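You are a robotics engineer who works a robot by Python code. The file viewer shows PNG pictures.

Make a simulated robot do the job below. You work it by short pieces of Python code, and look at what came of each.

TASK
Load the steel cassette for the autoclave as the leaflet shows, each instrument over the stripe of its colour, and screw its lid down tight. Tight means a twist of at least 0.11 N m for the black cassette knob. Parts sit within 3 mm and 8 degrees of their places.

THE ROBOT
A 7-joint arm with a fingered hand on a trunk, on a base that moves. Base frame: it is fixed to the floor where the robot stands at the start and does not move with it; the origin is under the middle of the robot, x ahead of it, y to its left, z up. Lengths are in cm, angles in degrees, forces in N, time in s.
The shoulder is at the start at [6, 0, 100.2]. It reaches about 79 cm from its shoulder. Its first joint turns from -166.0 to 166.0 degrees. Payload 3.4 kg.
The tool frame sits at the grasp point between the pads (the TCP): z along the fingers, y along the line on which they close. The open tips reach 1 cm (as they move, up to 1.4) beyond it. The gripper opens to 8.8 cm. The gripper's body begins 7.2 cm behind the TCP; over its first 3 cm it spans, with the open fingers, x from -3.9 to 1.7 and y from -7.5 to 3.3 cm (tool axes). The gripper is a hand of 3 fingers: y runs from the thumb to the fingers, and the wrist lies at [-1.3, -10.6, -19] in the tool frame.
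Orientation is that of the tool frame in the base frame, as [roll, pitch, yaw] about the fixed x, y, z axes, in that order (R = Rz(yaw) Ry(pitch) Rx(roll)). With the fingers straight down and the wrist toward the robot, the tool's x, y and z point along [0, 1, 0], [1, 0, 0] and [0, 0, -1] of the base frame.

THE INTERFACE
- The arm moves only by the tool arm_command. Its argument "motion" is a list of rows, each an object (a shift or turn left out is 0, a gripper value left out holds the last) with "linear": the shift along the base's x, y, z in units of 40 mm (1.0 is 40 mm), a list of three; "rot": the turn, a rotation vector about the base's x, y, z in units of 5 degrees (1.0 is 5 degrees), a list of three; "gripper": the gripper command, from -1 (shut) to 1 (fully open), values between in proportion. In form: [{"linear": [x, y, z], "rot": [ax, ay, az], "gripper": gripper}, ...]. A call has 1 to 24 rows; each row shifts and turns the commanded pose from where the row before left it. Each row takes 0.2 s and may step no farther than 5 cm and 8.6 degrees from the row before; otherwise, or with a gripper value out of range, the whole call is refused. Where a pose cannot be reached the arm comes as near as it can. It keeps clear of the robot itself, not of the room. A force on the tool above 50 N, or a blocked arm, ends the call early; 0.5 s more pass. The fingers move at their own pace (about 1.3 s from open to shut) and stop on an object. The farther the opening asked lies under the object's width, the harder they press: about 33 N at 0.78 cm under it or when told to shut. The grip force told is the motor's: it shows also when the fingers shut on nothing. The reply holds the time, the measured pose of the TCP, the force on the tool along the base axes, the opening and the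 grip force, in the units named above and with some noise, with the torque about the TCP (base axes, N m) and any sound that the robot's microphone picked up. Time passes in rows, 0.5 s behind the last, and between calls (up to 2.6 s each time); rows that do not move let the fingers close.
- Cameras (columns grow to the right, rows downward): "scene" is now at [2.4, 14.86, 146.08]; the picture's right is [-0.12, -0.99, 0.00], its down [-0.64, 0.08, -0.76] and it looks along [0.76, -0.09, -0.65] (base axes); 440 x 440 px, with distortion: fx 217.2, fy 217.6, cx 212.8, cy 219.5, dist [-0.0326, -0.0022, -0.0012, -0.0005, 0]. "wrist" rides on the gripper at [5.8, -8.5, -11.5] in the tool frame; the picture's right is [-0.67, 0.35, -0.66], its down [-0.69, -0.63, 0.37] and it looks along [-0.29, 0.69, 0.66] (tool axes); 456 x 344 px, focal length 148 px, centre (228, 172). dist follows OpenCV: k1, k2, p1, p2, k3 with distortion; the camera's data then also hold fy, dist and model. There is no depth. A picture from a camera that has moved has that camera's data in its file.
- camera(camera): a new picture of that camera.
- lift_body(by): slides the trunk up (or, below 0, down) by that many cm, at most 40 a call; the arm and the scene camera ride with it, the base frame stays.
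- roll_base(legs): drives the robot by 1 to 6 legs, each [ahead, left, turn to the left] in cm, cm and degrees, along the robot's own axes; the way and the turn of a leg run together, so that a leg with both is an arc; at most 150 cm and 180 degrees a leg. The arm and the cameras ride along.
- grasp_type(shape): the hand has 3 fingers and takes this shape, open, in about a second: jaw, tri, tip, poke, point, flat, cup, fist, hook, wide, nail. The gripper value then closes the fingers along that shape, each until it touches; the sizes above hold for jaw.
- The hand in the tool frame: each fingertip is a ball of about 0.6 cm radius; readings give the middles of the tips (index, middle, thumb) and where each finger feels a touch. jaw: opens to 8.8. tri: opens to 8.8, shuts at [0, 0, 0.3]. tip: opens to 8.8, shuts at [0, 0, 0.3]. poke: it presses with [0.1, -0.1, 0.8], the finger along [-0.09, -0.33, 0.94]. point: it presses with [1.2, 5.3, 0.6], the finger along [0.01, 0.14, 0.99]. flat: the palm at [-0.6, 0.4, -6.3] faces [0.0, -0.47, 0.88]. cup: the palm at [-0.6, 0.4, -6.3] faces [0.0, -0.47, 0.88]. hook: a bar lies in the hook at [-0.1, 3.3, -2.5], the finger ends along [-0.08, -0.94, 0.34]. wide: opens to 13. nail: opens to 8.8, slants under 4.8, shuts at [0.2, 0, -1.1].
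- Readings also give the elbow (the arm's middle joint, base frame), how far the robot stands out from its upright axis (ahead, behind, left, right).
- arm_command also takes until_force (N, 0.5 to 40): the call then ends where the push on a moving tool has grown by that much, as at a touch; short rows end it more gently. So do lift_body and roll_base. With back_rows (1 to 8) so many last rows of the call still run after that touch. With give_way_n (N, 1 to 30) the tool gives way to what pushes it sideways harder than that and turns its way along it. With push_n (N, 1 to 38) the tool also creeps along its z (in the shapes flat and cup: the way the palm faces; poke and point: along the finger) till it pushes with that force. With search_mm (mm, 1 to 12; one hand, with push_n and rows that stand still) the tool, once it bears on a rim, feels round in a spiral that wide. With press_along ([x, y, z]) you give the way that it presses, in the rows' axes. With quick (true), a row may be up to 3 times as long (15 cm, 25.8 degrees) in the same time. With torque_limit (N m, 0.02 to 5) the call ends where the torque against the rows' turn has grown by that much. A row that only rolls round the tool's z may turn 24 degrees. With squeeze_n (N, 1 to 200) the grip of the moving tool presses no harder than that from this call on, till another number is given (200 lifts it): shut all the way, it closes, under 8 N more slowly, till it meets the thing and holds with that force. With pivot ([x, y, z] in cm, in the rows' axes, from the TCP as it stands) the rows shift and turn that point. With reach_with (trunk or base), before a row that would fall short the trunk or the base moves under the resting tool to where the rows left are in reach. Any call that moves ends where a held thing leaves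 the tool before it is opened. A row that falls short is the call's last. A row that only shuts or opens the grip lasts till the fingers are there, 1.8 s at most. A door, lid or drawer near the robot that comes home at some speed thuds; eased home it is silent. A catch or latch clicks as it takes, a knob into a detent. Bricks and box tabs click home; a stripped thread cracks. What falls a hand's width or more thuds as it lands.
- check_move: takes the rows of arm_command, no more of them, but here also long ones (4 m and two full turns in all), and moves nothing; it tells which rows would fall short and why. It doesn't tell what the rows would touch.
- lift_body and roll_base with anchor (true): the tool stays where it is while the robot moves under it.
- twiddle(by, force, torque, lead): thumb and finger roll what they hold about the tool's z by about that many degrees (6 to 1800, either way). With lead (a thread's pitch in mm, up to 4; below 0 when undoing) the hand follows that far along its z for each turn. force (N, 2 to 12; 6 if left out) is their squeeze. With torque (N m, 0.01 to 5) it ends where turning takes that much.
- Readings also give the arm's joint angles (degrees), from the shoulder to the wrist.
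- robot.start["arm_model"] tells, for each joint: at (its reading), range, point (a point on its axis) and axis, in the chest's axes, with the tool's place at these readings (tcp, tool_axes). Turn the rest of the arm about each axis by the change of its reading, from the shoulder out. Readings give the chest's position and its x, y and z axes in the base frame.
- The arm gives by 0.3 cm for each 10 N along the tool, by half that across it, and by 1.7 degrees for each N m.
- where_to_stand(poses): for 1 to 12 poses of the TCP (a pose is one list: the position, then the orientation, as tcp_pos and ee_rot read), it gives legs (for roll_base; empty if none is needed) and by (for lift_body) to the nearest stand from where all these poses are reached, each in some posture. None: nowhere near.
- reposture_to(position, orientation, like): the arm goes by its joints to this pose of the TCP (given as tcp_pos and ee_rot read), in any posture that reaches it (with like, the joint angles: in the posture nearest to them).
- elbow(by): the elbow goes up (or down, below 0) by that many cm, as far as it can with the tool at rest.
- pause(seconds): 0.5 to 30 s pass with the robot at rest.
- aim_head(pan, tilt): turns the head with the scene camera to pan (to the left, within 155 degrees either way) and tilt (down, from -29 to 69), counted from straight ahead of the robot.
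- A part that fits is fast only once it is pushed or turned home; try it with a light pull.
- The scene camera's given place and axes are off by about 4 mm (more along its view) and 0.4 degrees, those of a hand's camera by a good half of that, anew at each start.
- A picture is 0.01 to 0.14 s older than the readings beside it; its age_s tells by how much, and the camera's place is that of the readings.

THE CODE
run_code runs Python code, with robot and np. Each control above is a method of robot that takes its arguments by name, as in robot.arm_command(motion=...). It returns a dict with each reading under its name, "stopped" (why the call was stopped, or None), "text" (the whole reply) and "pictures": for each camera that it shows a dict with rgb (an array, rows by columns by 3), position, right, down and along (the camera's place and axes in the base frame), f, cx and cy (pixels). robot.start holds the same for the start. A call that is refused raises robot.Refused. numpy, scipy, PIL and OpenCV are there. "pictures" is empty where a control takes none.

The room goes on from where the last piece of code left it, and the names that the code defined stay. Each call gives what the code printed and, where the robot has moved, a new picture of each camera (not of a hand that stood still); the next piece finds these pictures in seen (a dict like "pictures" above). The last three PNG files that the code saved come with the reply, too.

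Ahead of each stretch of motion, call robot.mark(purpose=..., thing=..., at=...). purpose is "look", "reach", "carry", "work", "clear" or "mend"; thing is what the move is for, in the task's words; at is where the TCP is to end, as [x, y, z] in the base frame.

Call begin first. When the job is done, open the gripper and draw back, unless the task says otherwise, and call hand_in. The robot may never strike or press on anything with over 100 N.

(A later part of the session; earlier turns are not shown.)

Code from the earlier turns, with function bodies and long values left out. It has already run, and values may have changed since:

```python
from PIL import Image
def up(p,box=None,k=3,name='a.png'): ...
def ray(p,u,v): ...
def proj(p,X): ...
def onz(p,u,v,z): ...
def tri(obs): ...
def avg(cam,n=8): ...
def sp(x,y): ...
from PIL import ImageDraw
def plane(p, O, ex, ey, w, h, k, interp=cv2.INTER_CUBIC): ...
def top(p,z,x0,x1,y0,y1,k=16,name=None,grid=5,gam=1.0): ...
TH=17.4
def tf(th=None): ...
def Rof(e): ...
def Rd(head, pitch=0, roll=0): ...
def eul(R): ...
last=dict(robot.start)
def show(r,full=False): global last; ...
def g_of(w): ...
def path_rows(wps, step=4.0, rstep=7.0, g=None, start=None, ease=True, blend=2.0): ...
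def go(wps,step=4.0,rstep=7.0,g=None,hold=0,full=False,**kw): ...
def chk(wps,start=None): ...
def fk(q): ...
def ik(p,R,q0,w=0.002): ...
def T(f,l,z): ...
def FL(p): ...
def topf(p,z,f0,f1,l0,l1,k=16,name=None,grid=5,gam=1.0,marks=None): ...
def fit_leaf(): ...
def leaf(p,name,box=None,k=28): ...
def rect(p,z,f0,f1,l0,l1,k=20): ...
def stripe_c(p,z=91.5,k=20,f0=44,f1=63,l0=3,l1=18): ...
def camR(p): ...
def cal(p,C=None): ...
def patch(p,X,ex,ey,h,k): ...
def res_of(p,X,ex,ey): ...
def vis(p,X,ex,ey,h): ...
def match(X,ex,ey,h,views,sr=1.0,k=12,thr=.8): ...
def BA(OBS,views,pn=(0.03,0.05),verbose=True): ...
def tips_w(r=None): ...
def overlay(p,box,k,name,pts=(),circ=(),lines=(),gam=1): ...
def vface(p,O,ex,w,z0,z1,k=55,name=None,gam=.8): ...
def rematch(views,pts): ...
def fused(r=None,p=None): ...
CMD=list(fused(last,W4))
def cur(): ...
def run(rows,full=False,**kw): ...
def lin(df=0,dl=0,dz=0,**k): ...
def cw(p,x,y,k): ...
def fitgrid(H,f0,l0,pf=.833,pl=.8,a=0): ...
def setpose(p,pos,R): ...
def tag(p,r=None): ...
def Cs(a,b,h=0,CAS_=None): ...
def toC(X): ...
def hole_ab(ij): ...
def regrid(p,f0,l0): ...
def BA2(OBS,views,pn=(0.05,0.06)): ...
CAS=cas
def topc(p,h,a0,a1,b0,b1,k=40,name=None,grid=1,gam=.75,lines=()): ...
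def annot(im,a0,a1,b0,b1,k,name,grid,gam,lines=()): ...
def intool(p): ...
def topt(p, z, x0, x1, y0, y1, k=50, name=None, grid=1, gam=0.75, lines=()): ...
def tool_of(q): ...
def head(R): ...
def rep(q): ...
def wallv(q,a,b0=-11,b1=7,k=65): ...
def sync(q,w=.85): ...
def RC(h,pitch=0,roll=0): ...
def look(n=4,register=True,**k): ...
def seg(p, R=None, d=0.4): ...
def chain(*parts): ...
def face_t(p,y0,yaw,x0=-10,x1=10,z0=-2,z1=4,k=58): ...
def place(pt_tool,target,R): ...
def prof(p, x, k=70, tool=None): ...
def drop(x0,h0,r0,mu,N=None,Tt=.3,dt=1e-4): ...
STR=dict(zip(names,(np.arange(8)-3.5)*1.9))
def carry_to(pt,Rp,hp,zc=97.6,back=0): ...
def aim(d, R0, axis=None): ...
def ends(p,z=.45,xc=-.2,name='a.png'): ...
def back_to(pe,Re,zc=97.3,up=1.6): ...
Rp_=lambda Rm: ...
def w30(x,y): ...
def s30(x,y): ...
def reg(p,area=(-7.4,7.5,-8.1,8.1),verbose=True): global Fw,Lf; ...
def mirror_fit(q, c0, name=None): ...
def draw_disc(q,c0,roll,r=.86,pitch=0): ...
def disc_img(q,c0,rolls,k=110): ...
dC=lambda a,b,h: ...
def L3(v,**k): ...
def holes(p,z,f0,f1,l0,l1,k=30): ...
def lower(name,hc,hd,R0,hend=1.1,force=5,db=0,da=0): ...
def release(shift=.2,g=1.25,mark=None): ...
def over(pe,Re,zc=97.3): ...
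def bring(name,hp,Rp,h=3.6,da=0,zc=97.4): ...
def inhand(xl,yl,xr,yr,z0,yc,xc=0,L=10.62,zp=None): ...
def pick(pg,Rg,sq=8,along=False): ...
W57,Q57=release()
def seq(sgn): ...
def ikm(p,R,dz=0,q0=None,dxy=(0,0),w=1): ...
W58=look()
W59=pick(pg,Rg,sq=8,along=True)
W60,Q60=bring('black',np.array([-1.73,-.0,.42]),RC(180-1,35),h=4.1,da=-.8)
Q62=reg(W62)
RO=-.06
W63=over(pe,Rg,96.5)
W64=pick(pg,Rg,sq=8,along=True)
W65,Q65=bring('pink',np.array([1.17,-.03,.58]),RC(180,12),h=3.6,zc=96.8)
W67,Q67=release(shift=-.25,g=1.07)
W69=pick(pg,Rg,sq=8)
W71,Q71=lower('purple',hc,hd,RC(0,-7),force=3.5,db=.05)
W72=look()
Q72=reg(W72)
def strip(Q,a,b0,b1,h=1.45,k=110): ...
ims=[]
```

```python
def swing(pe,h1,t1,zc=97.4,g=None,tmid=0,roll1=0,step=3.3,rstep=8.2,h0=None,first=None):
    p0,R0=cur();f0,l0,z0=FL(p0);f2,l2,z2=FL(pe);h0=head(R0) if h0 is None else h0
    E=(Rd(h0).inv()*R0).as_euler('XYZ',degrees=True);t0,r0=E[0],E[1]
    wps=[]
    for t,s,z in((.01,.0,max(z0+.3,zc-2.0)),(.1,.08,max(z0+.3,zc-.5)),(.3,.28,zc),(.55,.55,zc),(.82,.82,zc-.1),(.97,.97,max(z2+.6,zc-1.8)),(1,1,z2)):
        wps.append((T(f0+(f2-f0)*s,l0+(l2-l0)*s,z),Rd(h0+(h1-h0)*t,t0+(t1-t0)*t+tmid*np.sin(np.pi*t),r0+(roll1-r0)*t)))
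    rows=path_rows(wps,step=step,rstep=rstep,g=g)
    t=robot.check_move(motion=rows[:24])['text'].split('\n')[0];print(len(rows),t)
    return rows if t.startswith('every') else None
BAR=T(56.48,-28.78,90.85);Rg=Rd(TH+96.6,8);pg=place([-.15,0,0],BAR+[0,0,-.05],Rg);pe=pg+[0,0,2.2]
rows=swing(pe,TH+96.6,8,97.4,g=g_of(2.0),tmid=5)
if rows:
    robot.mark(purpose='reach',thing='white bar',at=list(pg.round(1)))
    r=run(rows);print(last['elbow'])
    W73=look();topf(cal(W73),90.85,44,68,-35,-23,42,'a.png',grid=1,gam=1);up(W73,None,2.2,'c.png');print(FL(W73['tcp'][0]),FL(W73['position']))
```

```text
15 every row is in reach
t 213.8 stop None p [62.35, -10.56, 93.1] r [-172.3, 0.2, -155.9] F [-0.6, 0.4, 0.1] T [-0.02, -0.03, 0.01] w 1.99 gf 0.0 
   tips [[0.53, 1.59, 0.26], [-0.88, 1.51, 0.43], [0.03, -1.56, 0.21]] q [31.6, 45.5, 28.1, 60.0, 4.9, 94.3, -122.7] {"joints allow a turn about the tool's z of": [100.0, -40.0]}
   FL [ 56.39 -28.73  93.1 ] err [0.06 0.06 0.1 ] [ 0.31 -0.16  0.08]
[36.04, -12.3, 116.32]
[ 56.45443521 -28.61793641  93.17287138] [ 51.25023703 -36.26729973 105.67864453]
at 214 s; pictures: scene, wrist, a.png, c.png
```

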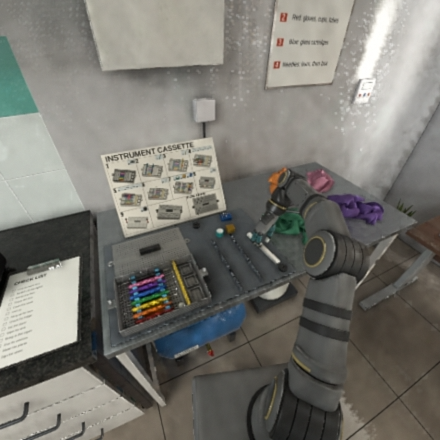

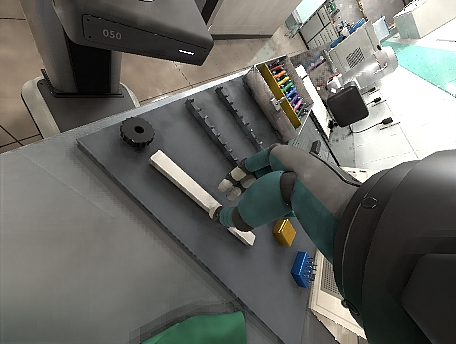

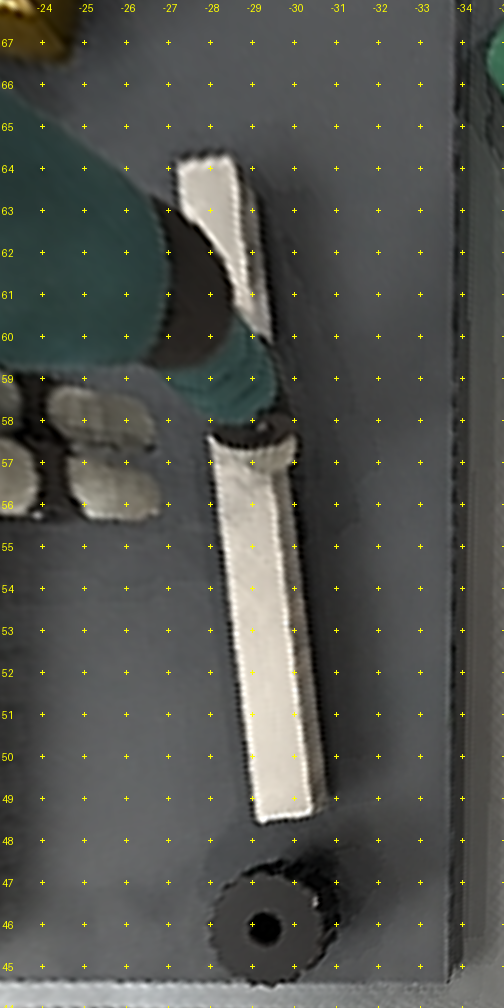

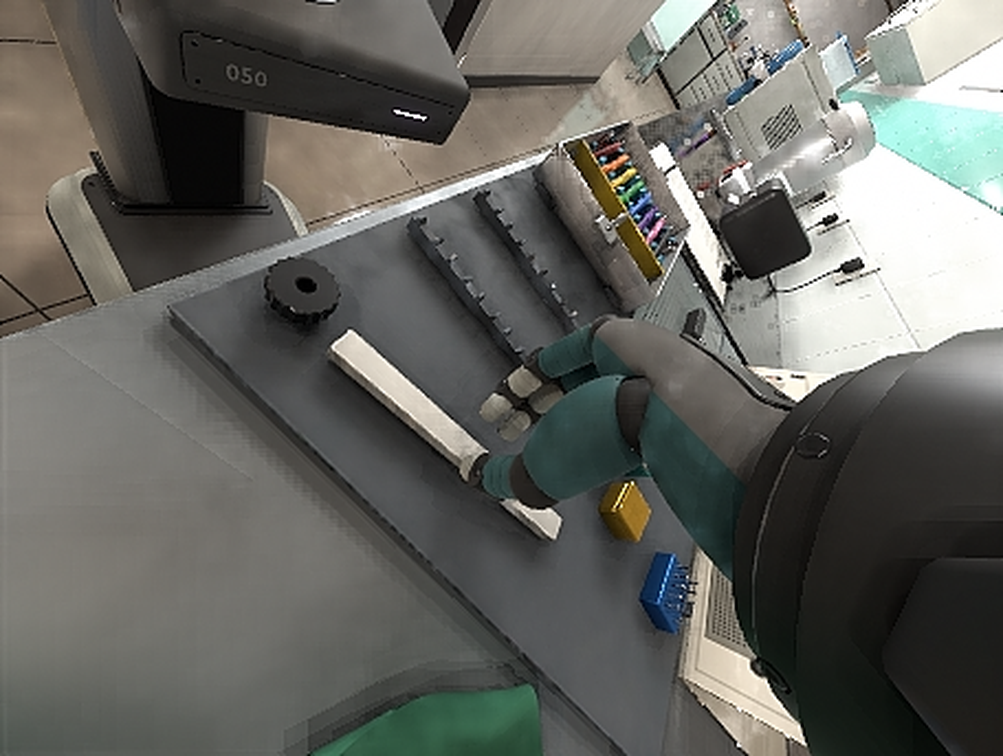

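```python
CMD[0]=CMD[0]+.5*(W73['tcp'][0]-CMD[0])
pg=place([-.15,0,0],T(56.4,-28.82,90.85),Rg)
W74=pick(pg,Rg,sq=9)
if W74 is None: W74=look()
def ends2(p,z,xc,L=7.8,name='a.png',k=105):
    im=np.hstack([topt(p,z,xc+L-3.5,xc+L+1.5,-2,2,k,grid=.5,gam=1),topt(p,z,xc-L-1.5,xc-L+3.5,-2,2,k,grid=.5,gam=1)])
    Image.fromarray(im).save(name)
ends2(W74,0,-.15);up(W74,(130,100,330,290),5,'c.png')
```

```text
t 215.8 stop stopped in row 6: the force on the tool changed by as much as was asked; the commanded pose now lies on the row's line, as far along as the tool got p [62.13, -10.57, 91.12] r [-172.3, 0.2, -156.0] F [0.2, 0.9, 2.8] T [0.02, 0.04, -0.01] w 1.92 gf 0.0 
   tips [[0.52, 1.43, 0.34], [-0.89, 1.58, 0.32], [0.03, -1.56, 0.21]] q [32.1, 46.1, 27.8, 63.1, 4.7, 91.0, -123.8] {'touch': [[0.81, 1.56, 1.02], None, None], "joints allow a turn about the tool's z of": [100.0, -60.0], 'stopped in row 6': "the force on the tool changed by as much as was asked; the commanded pose now lies on the row's line, as far along as the tool got"}
   FL [ 56.18 -28.68  91.05] err [-0.07  0.15  0.2 ] [ 0.35 -0.14  0.02]
at 216 s; pictures: scene, wrist, a.png, c.png
```

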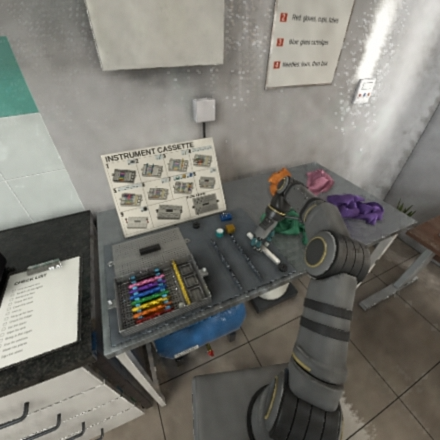

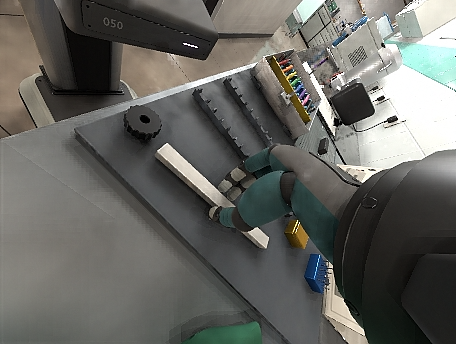

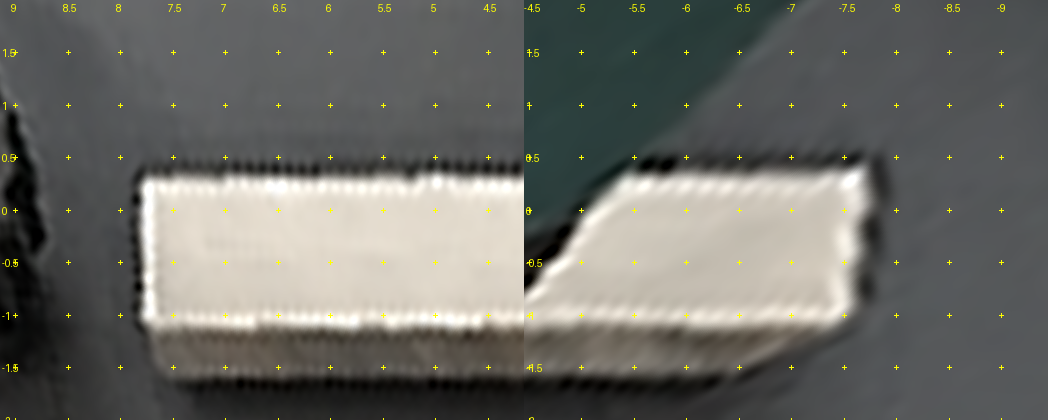

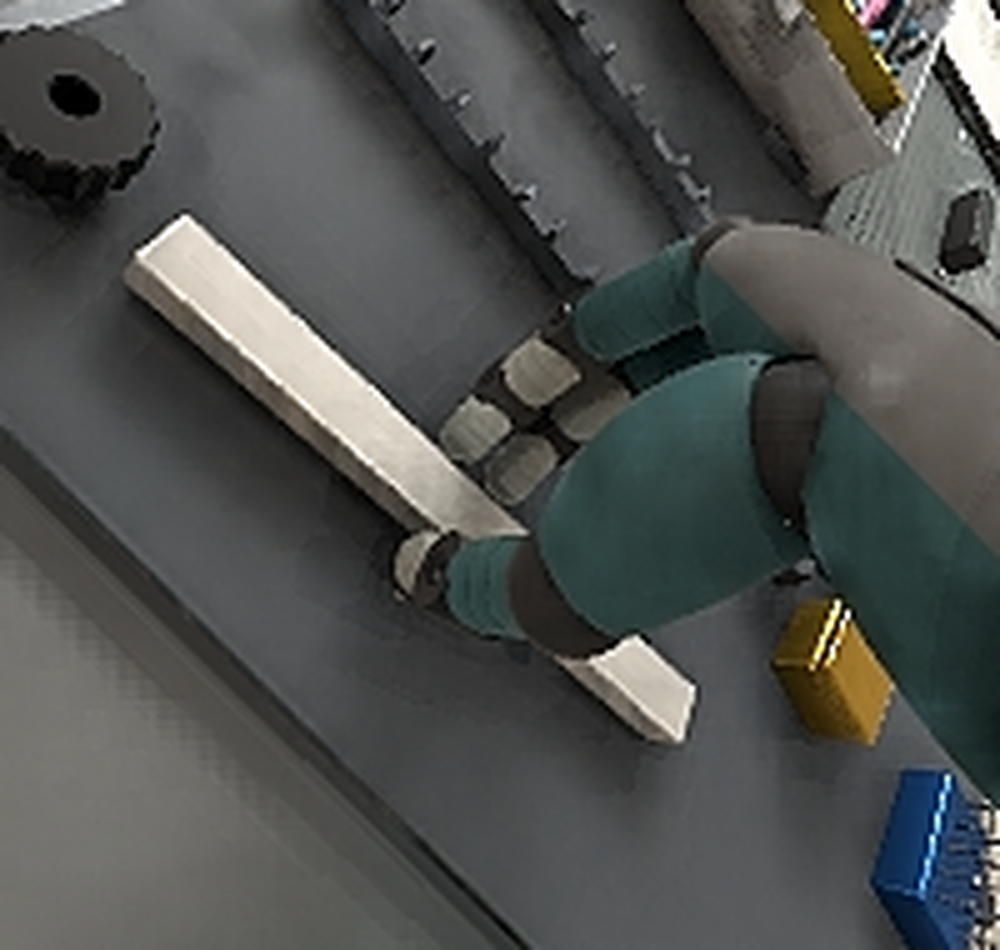

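```python
p0,R0=cur();Rg=Rd(TH+96.6,3)
d=R0.apply([0,-.2,0])*[1,1,0]+[0,0,-.05]
rows=path_rows([(p0+d,Rg)],step=1,rstep=3,ease=False)+[dict(gripper=-1)]
r=run(rows,squeeze_n=9)
W74=look();ends2(W74,0,-.15);up(W74,(130,100,330,290),5,'c.png')
```

```text
t 217.9 stop None p [62.28, -10.84, 90.87] r [-177.2, 0.1, -156.0] F [0.1, 0.2, 1.1] T [0.01, 0.0, -0.02] w 0.64 gf 8.7 
   tips [[0.56, 0.91, 0.32], [-0.96, 1.0, 0.33], [0.02, -1.23, 0.29]] q [32.5, 50.5, 28.3, 57.2, 6.4, 95.9, -124.3] {'touch': [[0.65, 0.6, 0.43], [-1.05, 0.63, 0.36], [0.04, -0.77, 0.32]], "joints allow a turn about the tool's z of": [110.0, -30.0]}
   FL [ 56.27 -29.    90.89] err [ 0.06 -0.12 -0.11] [ 0.15 -0.09  0.02]
at 218 s; pictures: scene, wrist, a.png, c.png
```

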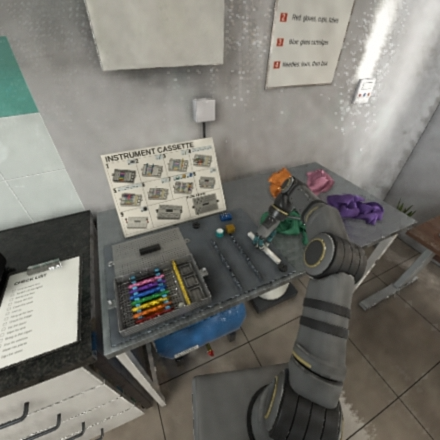

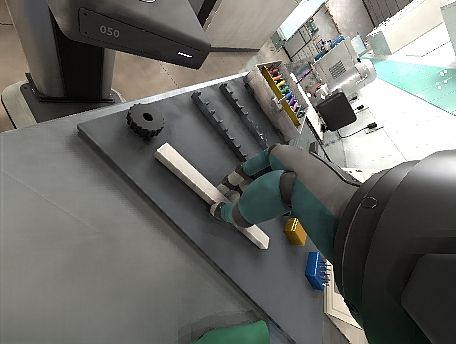

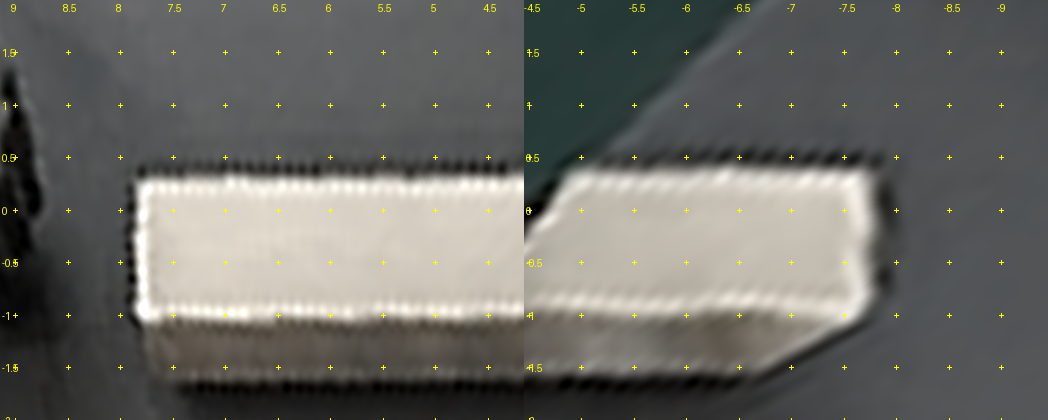

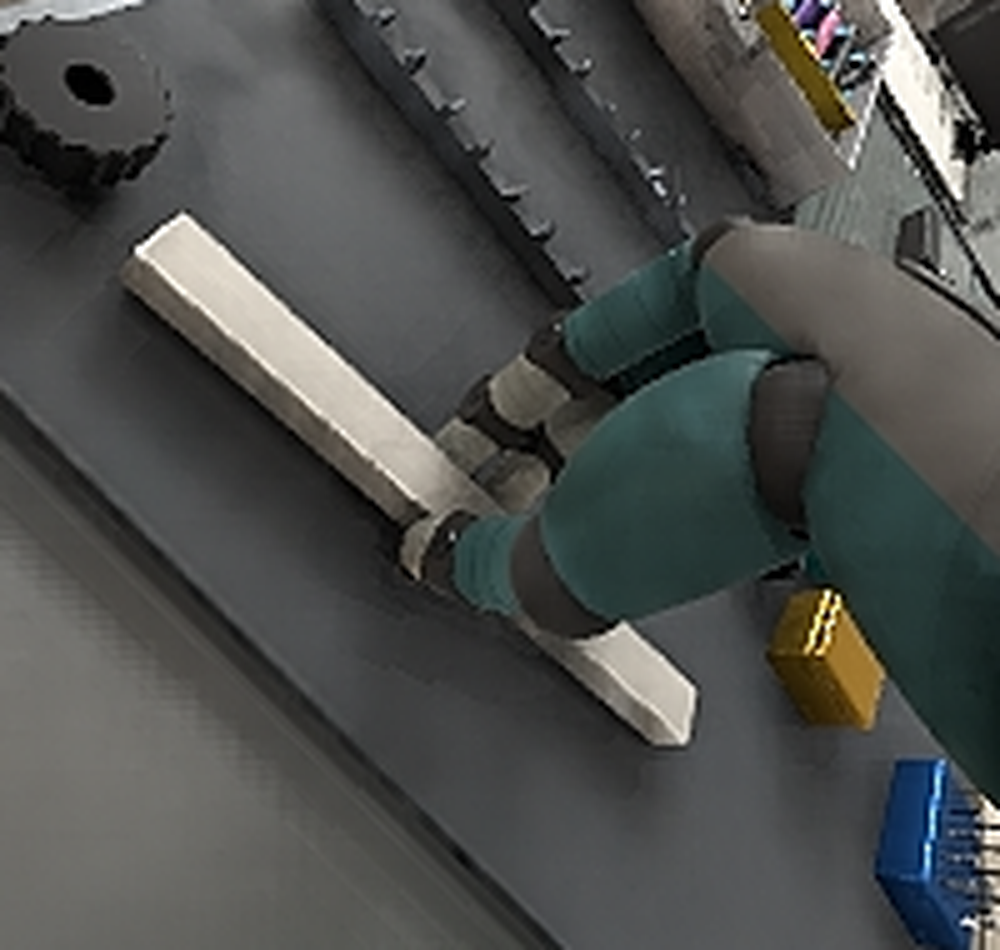

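```python
hp=np.array([.04,-.17,.1]);Rp=RC(90,3)
robot.mark(purpose='carry',thing='white bar',at=list(place(hp,Cs(0,0,3.1),Rp).round(1)))
rows=carry_to(Cs(0,0,5.2),Rp,hp,zc=97.8);rows=[lin(dz=.3),lin(dz=.4)]+rows[1:]
t=robot.check_move(motion=rows)['text'];print(t.split('\n')[0],len(rows))
if t.startswith('every'):
    r=run(rows);print(last['elbow'])
    W75=look();Q75=reg(W75);rep(Q75)
    ends2(W75,0,-.15);topc(Q75,3.3,-10,10,-5,5,50,'b.png');up(W75,None,2.2,'c.png')
```

```text
every row is in reach 17
t 222.3 stop None p [47.61, 26.27, 95.35] r [-177.1, 0.0, -163.0] F [0.1, -0.5, -0.7] T [0.0, 0.0, 0.0] w 0.62 gf 8.4 
   tips [[0.56, 0.91, 0.32], [-0.96, 1.0, 0.33], [0.08, -1.26, 0.32]] q [7.1, 19.7, 44.8, 99.2, 22.1, 57.3, -82.8] {'touch': [[0.59, 0.5, 0.39], [-0.97, 0.57, 0.42], [0.07, -1.0, 0.25]], "joints allow a turn about the tool's z of": [60.0, -90.0]}
   FL [53.32 10.83 95.34] err [-0.08 -0.11 -0.01] [ 0.07 -0.05 -0.03]
[28.84, -2.05, 124.13]
reg n 66 shift C [ 0.01 -0.03 -0.08] rot [-0.05  0.05 -0.  ] res 0.12
tool in C [0.08 0.18 5.25] head 89.93 tilt [ 0.11 -2.96] | cmd [0.02 0.15 5.29] 90.0
at 222 s; pictures: scene, wrist, a.png, b.png, c.png
```

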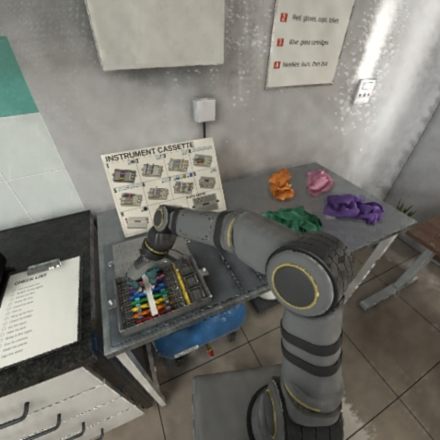

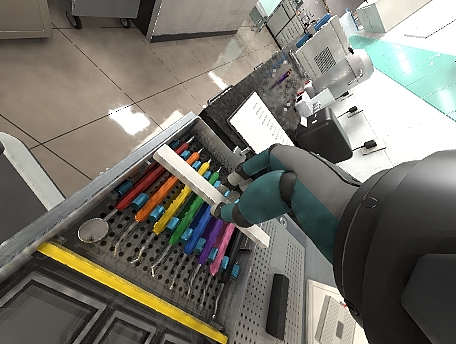

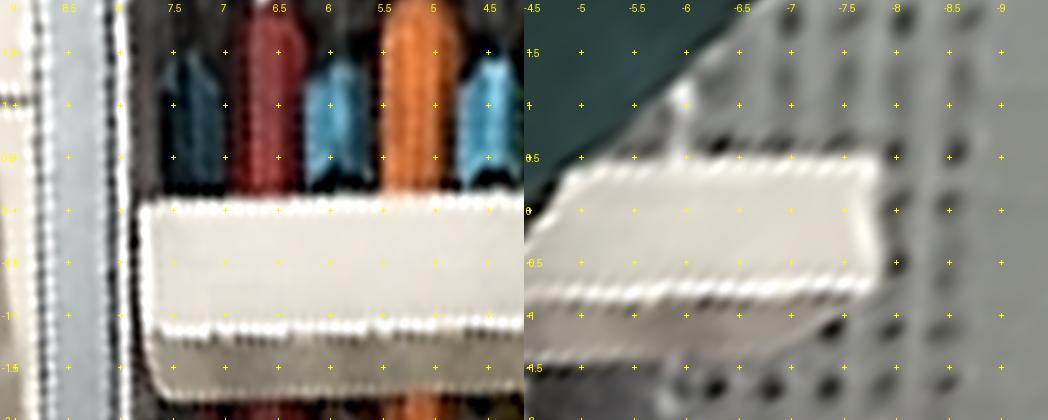

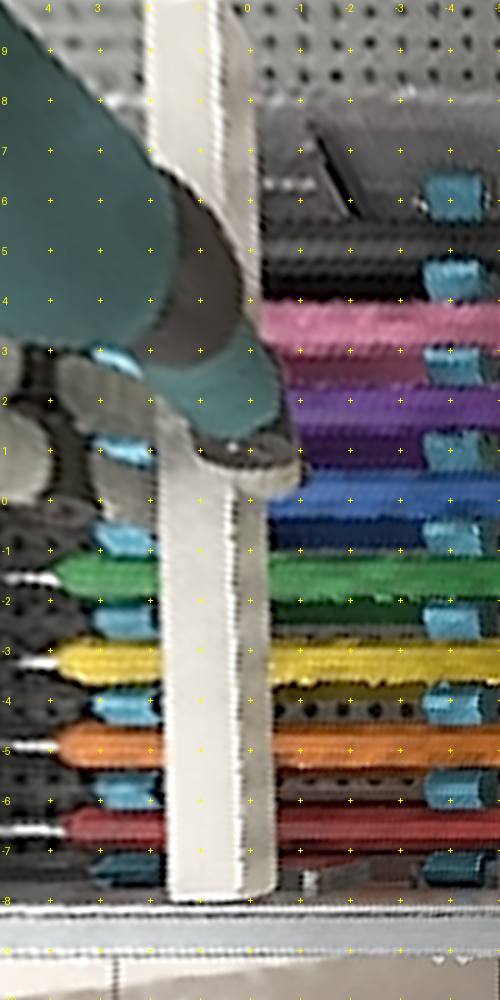

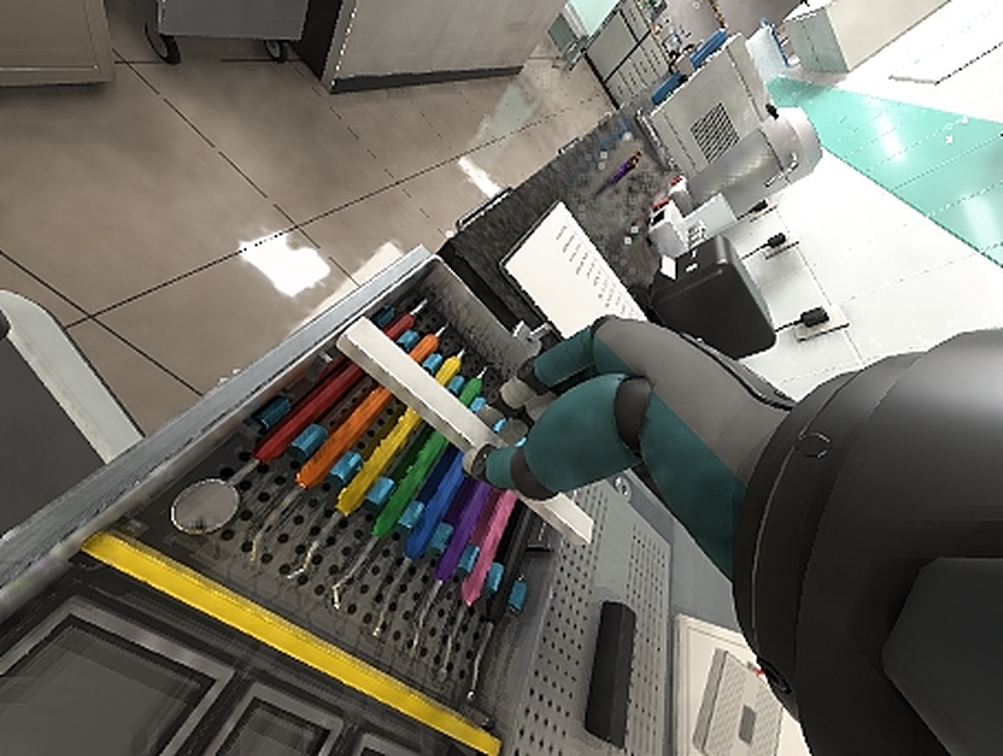

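```python
sync(Q75,.7)
hc=np.array([-.07,-.26,.12]);hd=np.array([1,np.tan(np.radians(-1.15)),np.tan(np.radians(.4))]);hd/=np.linalg.norm(hd)
Rp=aim(hd,RC(90,3),axis=tf(CAS[3])[0])
r=run(chain((place(hc,Cs(0,0,4.8),Rp),Rp,.3)),until_force=3)
W76=look();Q76=reg(W76);P_,R_=rep(Q76);print([toC(P_+R_.apply(hc+hd*s)).round(2) for s in(7.85,0,-7.85)])
a=np.array(topc(Q76,3.5,-9,-5,-3,3,100,None,grid=.5));b=np.array(topc(Q76,3.5,5,9,-3,3,100,None,grid=.5))
Image.fromarray(np.vstack([b,a])).save('b.png');ends2(W76,0,-.15);print(toC(Q76['position']))
```

```text
t 223.2 stop None p [47.57, 26.36, 95.07] r [-177.0, -0.3, -164.0] F [-0.9, -0.2, 0.1] T [-0.03, 0.02, -0.01] w 0.7 gf 9.2 
   tips [[0.4, 0.91, 0.46], [-0.92, 0.91, 0.41], [0.08, -1.26, 0.32]] q [7.0, 19.8, 44.6, 99.9, 22.3, 56.5, -82.3] {'touch': [[0.38, 0.6, 0.38], [-0.85, 0.48, 0.36], [0.01, -0.91, 0.28]], "joints allow a turn about the tool's z of": [50.0, -90.0]}
   FL [53.26 10.89 94.99] err [-0.03 -0.14  0.03] [ 0.03 -0.01  0.21]
reg n 61 shift C [-0.03  0.03 -0.08] rot [ 0.05  0.01 -0.03] res 0.09
tool in C [-0.03  0.27  4.85] head 89.11 tilt [-0.36 -2.9 ] | cmd [-0.07  0.23  4.91] 88.85
[array([-7.81, -0.03,  4.74]), array([0.04, 0.01, 4.74]), array([7.89, 0.04, 4.75])]
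[-6.23504884 -7.82374168 16.73148839]
at 223 s; pictures: scene, wrist, b.png, a.png
```

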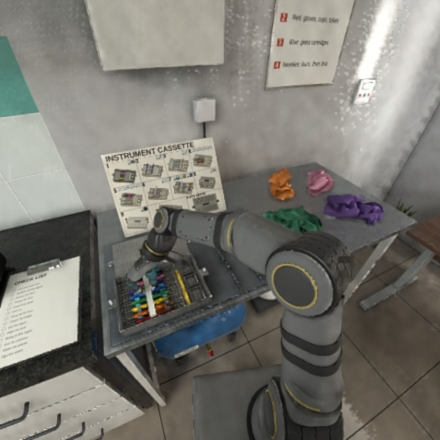

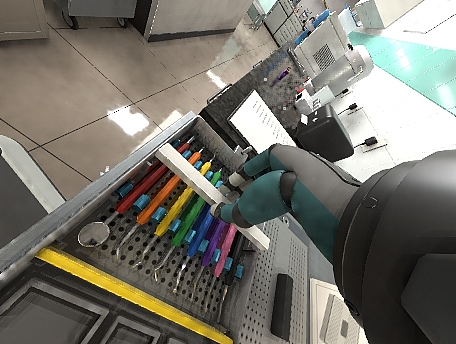

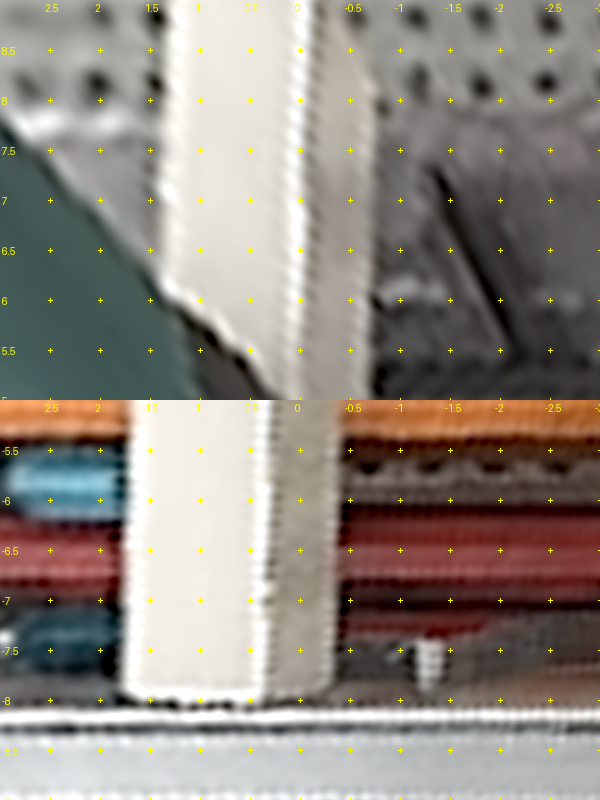

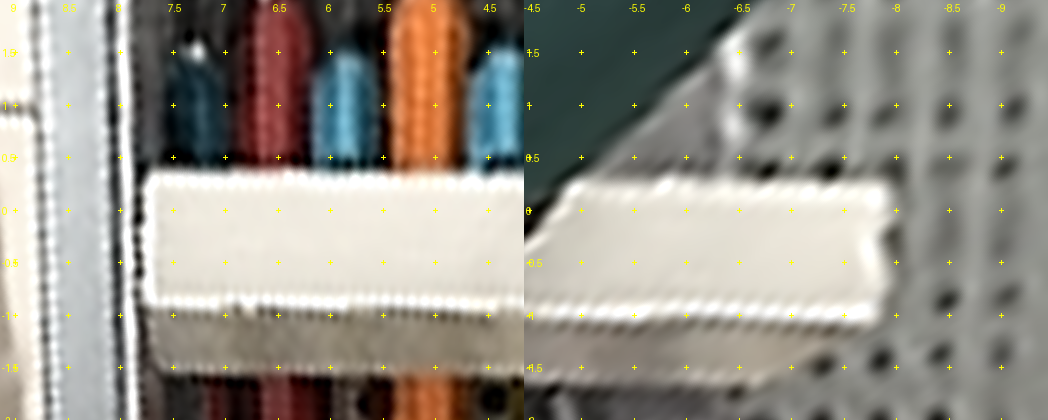

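```python
sync(Q76,.8)
hc=np.array([-.1,-.25,.12]);hd=np.array([1,np.tan(np.radians(.45)),np.tan(np.radians(.6))]);hd/=np.linalg.norm(hd)
Rp=aim(hd,RC(90,3),axis=tf(CAS[3])[0]);print(head(Rp)-CAS[3])
r=run(chain((place(hc,Cs(.03,-.01,4.72),Rp),Rp,.3),(place(hc,Cs(.03,-.01,2.75),Rp),None,.18)),until_force=3.5)
W77=look();Q77=reg(W77);P_,R_=rep(Q77);print([toC(P_+R_.apply(hc+hd*s)).round(2) for s in(7.85,0,-7.85)])
def barview(Q,h):
    a=np.array(topc(Q,h,-9,-5,-3,3,100,None,grid=.5));b=np.array(topc(Q,h,5,9,-3,3,100,None,grid=.5))
    Image.fromarray(np.vstack([b,a])).save('b.png')
barview(Q77,3.1);ends2(W77,0,-.15);up(W77,(110,100,320,290),4.5,'c.png')
```

```text
90.45059185297701
t 226.3 stop stopped in row 12: the force on the tool changed by as much as was asked; the commanded pose now lies on the row's line, as far along as the tool got p [47.46, 26.37, 93.28] r [-177.2, -0.6, -162.9] F [0.0, -0.5, 1.9] T [0.05, 0.02, 0.02] w 0.66 gf 9.0 
   tips [[0.4, 0.91, 0.46], [-0.92, 0.91, 0.41], [0.08, -1.26, 0.32]] q [6.5, 21.9, 44.4, 100.8, 21.5, 54.9, -84.0] {'touch': [[0.46, 0.52, 0.43], [-0.89, 0.55, 0.4], [0.0, -0.94, 0.26]], "joints allow a turn about the tool's z of": [50.0, -90.0], 'stopped in row 12': "the force on the tool changed by as much as was asked; the commanded pose now lies on the row's line, as far along as the tool got"}
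   FL [53.17 10.93 93.28] err [-0.12 -0.08  0.37] [ 0.14 -0.05 -0.13]
reg n 59 shift C [ 0.02 -0.01 -0.04] rot [ 0.05  0.04 -0.02] res 0.1
tool in C [-0.07  0.28  3.22] head 90.39 tilt [-0.56 -2.8 ] | cmd [-0.19  0.17  3.23] 90.45
[array([-7.82,  0.03,  3.11]), array([0.03, 0.02, 3.11]), array([7.88, 0.01, 3.12])]
at 226 s; pictures: scene, wrist, b.png, a.png, c.png
```

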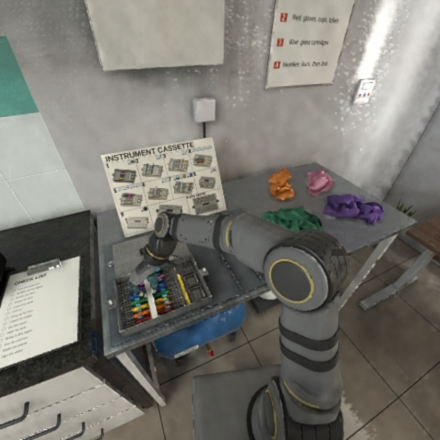

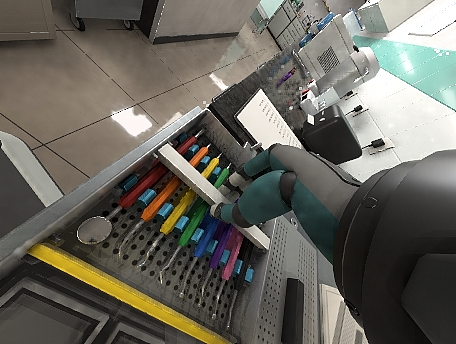

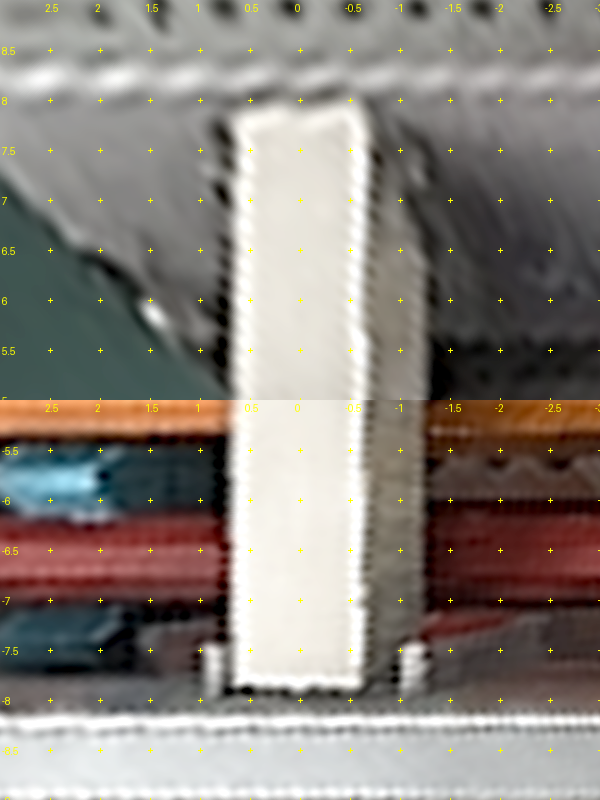

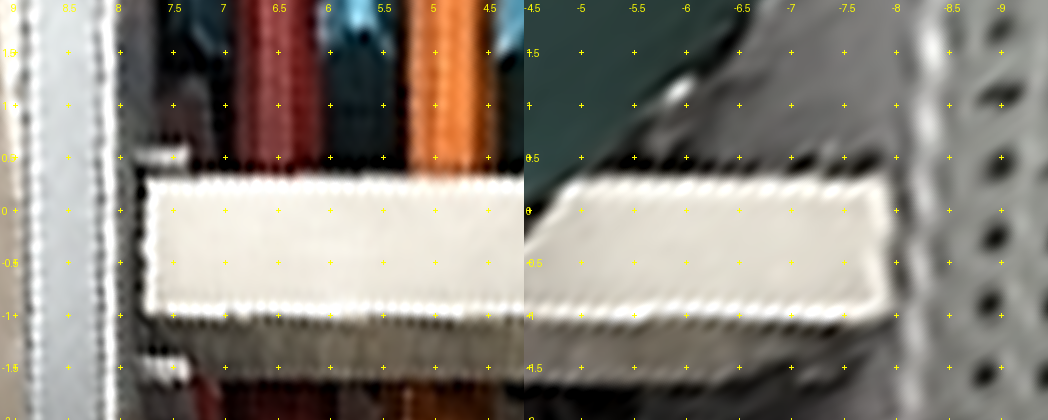

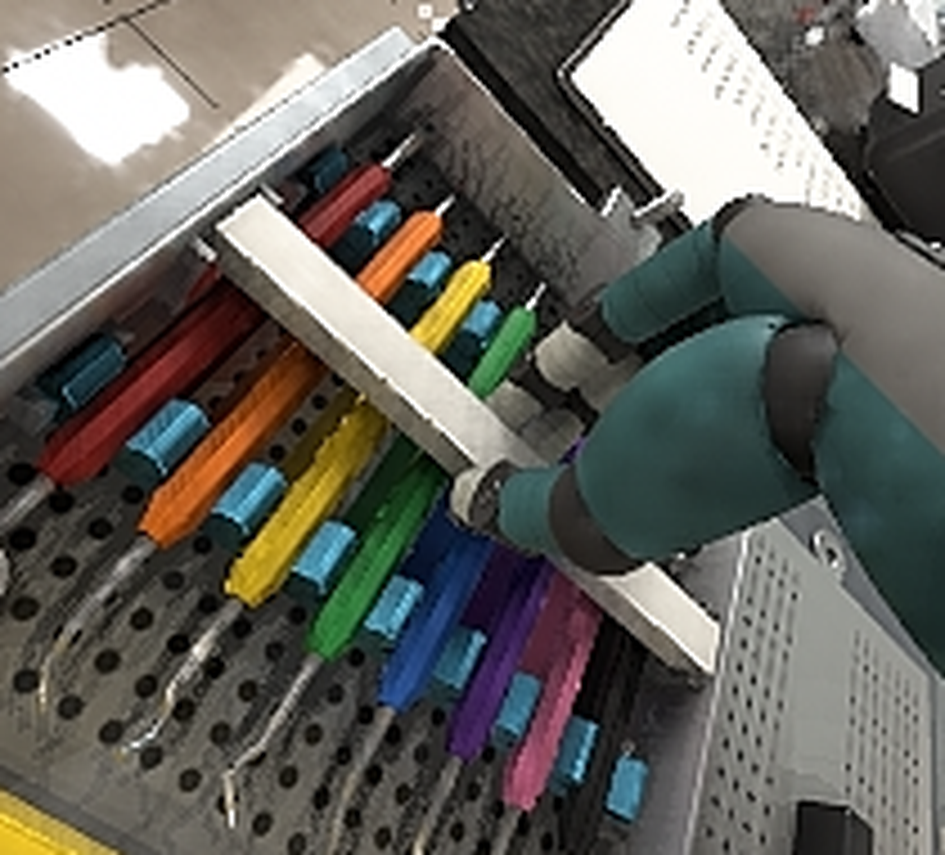

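```python
sync(Q77,.6)
robot.mark(purpose='clear',thing='white bar',at=list((cur()[0]+[0,0,2]).round(1)))
r=run([L3(dC(0,0,.08),gripper=g_of(1.7)),L3(dC(0,0,.15)),L3(dC(0,0,.6)),L3(dC(0,0,1.2))])
W78=look();Q78=reg(W78);rep(Q78);sync(Q78,.5)
ims=[np.array(topc(Q,.5,-9,9,-17.5,-8,52,None,grid=1,gam=.7)) for Q in(Q60,Q62,Q67)]
Image.fromarray(np.hstack(ims)).save('a.png');print([toC(Q['position']).round(1) for Q in(Q60,Q62,Q67)])
topc(Q78,3.1,-9,9,-5,5,50,'b.png')
```

```text
t 228.5 stop None p [47.55, 26.35, 95.31] r [-177.2, -0.7, -162.9] F [0.1, 0.1, -0.2] T [-0.02, -0.03, -0.01] w 1.39 gf 0.1 
   tips [[0.5, 1.46, 0.39], [-0.93, 1.49, 0.37], [0.05, -1.48, 0.32]] q [7.0, 20.1, 44.8, 99.0, 22.0, 57.9, -82.8] {"joints allow a turn about the tool's z of": [60.0, -80.0]}
   FL [53.22 10.89 95.28] err [-0.02 -0.11 -0.03] [ 0.03  0.02 -0.15]
reg n 64 shift C [-0.06  0.03 -0.07] rot [ 0.02  0.02 -0.07] res 0.1
tool in C [-0.12  0.26  5.14] head 90.38 tilt [-0.54 -2.84] | cmd [-0.12  0.21  5.25] 90.41
[array([ 5.9, -7.8, 18.8]), array([ 6.2, -8.2, 18.8]), array([10.5, -4. , 17.5])]
at 228 s; pictures: scene, wrist, a.png, b.png
```

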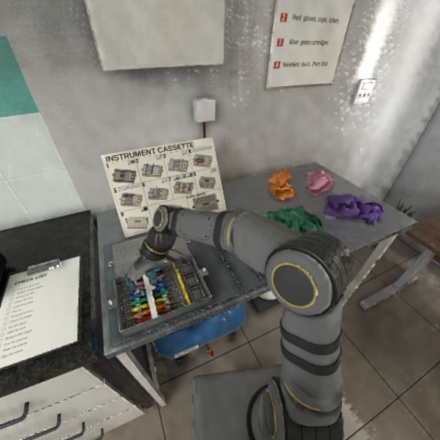

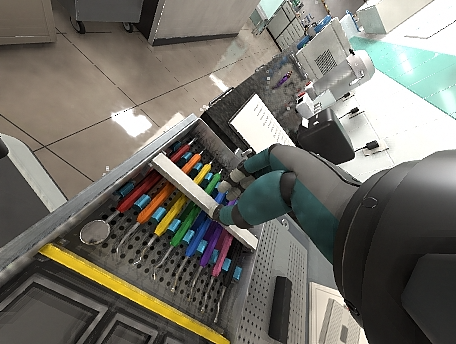

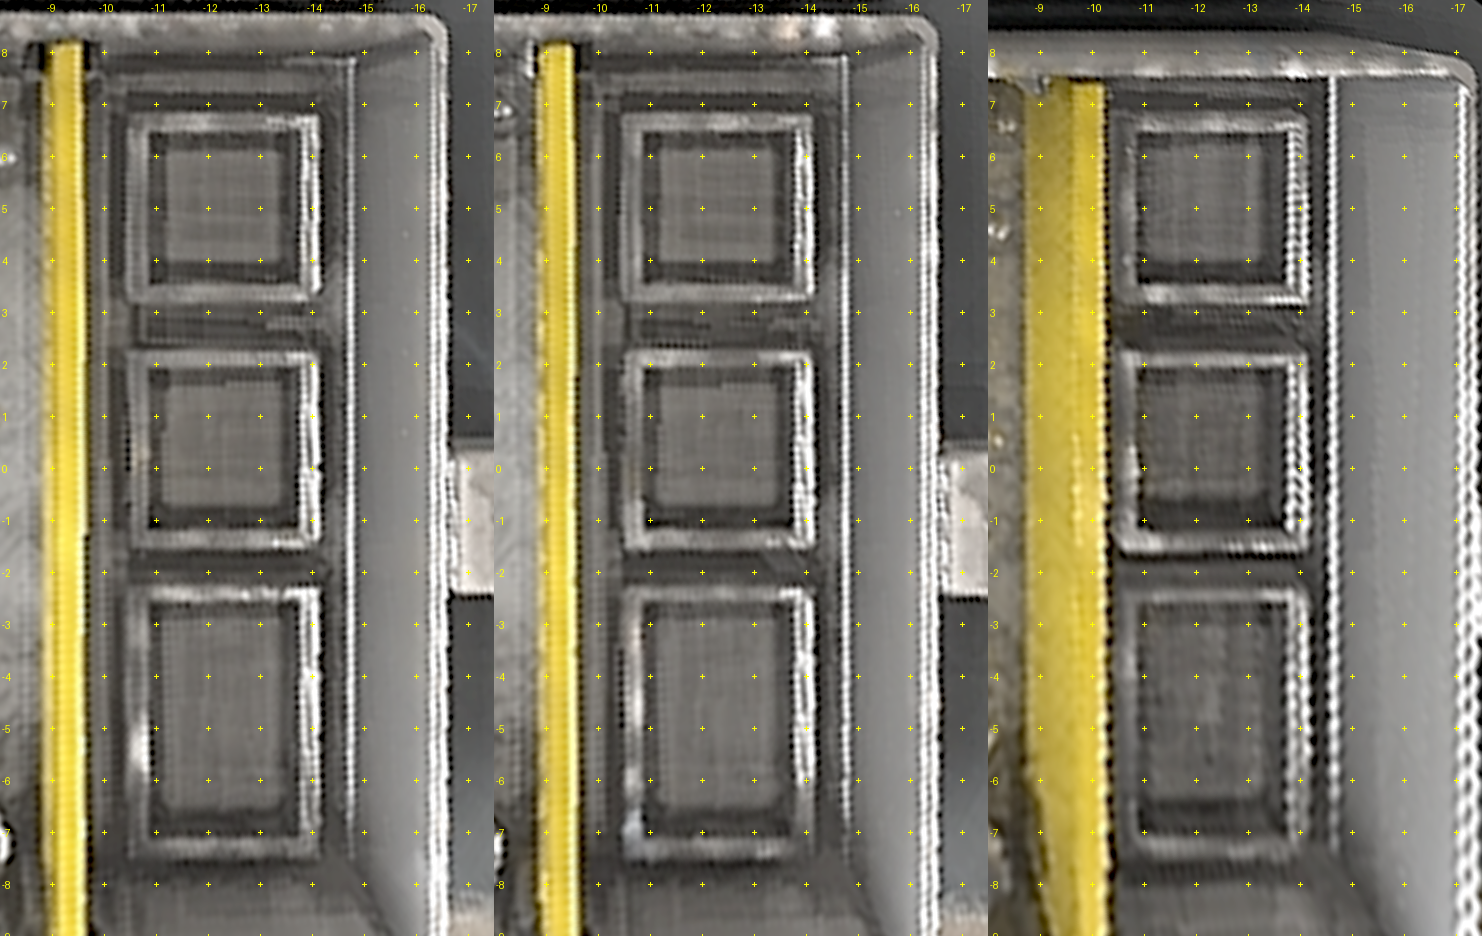

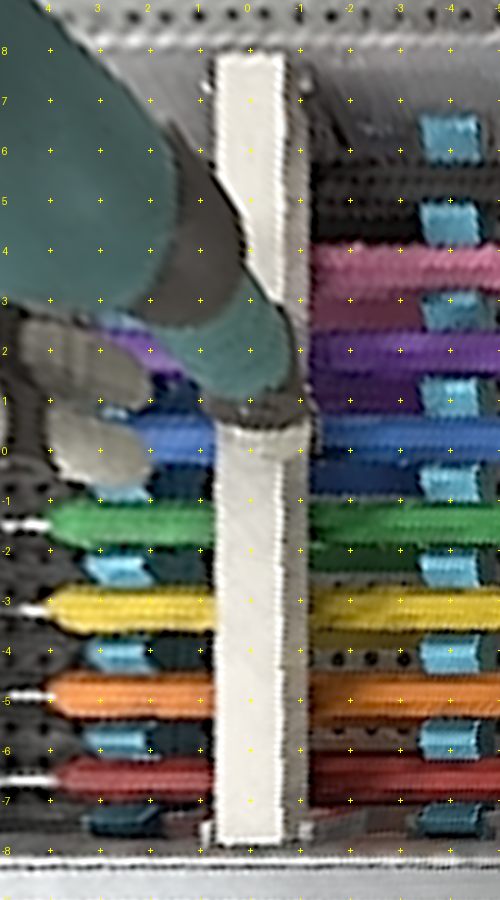

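```python
def crop_at(W,X,r=22,k=11,gam=.8):
    u,v=proj(cal(W),X)[0];u0,v0=int(round(u))-r,int(round(v))-r
    im=Image.fromarray((255*(W['rgb']/255.)**gam).astype(np.uint8)).crop((u0,v0,u0+2*r,v0+2*r)).resize((2*r*k,2*r*k),Image.BICUBIC);d=ImageDraw.Draw(im)
    for x in range((u0//10+1)*10,u0+2*r,10):d.text(((x-u0+.5)*k-8,0),str(x),fill=(255,255,0));d.line([(x-u0+.5)*k,10,(x-u0+.5)*k,18],fill=(255,255,0))
    for y in range((v0//10+1)*10,v0+2*r,10):d.text((0,(y-v0+.5)*k-5),str(y),fill=(255,255,0));d.line([20,(y-v0+.5)*k,28,(y-v0+.5)*k],fill=(255,255,0))
    return np.array(im)
Image.fromarray(np.hstack([crop_at(W73,T(69,-22.7,90.8)),crop_at(W73,T(75.7,-24.2,90.8)),crop_at(W69,T(68.6,-18,90.8))])).save('a.png')
Image.fromarray(np.hstack([np.array(topf(cal(W63),91.0,66,80,-28,-15,55,None,grid=1,gam=.8)),np.array(topf(cal(W64),91.0,66,80,-28,-15,55,None,grid=1,gam=.8))])).save('b.png')
print([FL(W['position']).round(2) for W in(W63,W64,W73,W69)])
```

```text
[array([ 68.29, -22.23, 107.41]), array([ 69.31, -22.35, 105.64]), array([ 51.25, -36.27, 105.68]), array([ 47.04, -11.51, 101.83])]
at 228 s; pictures: a.png, b.png
```

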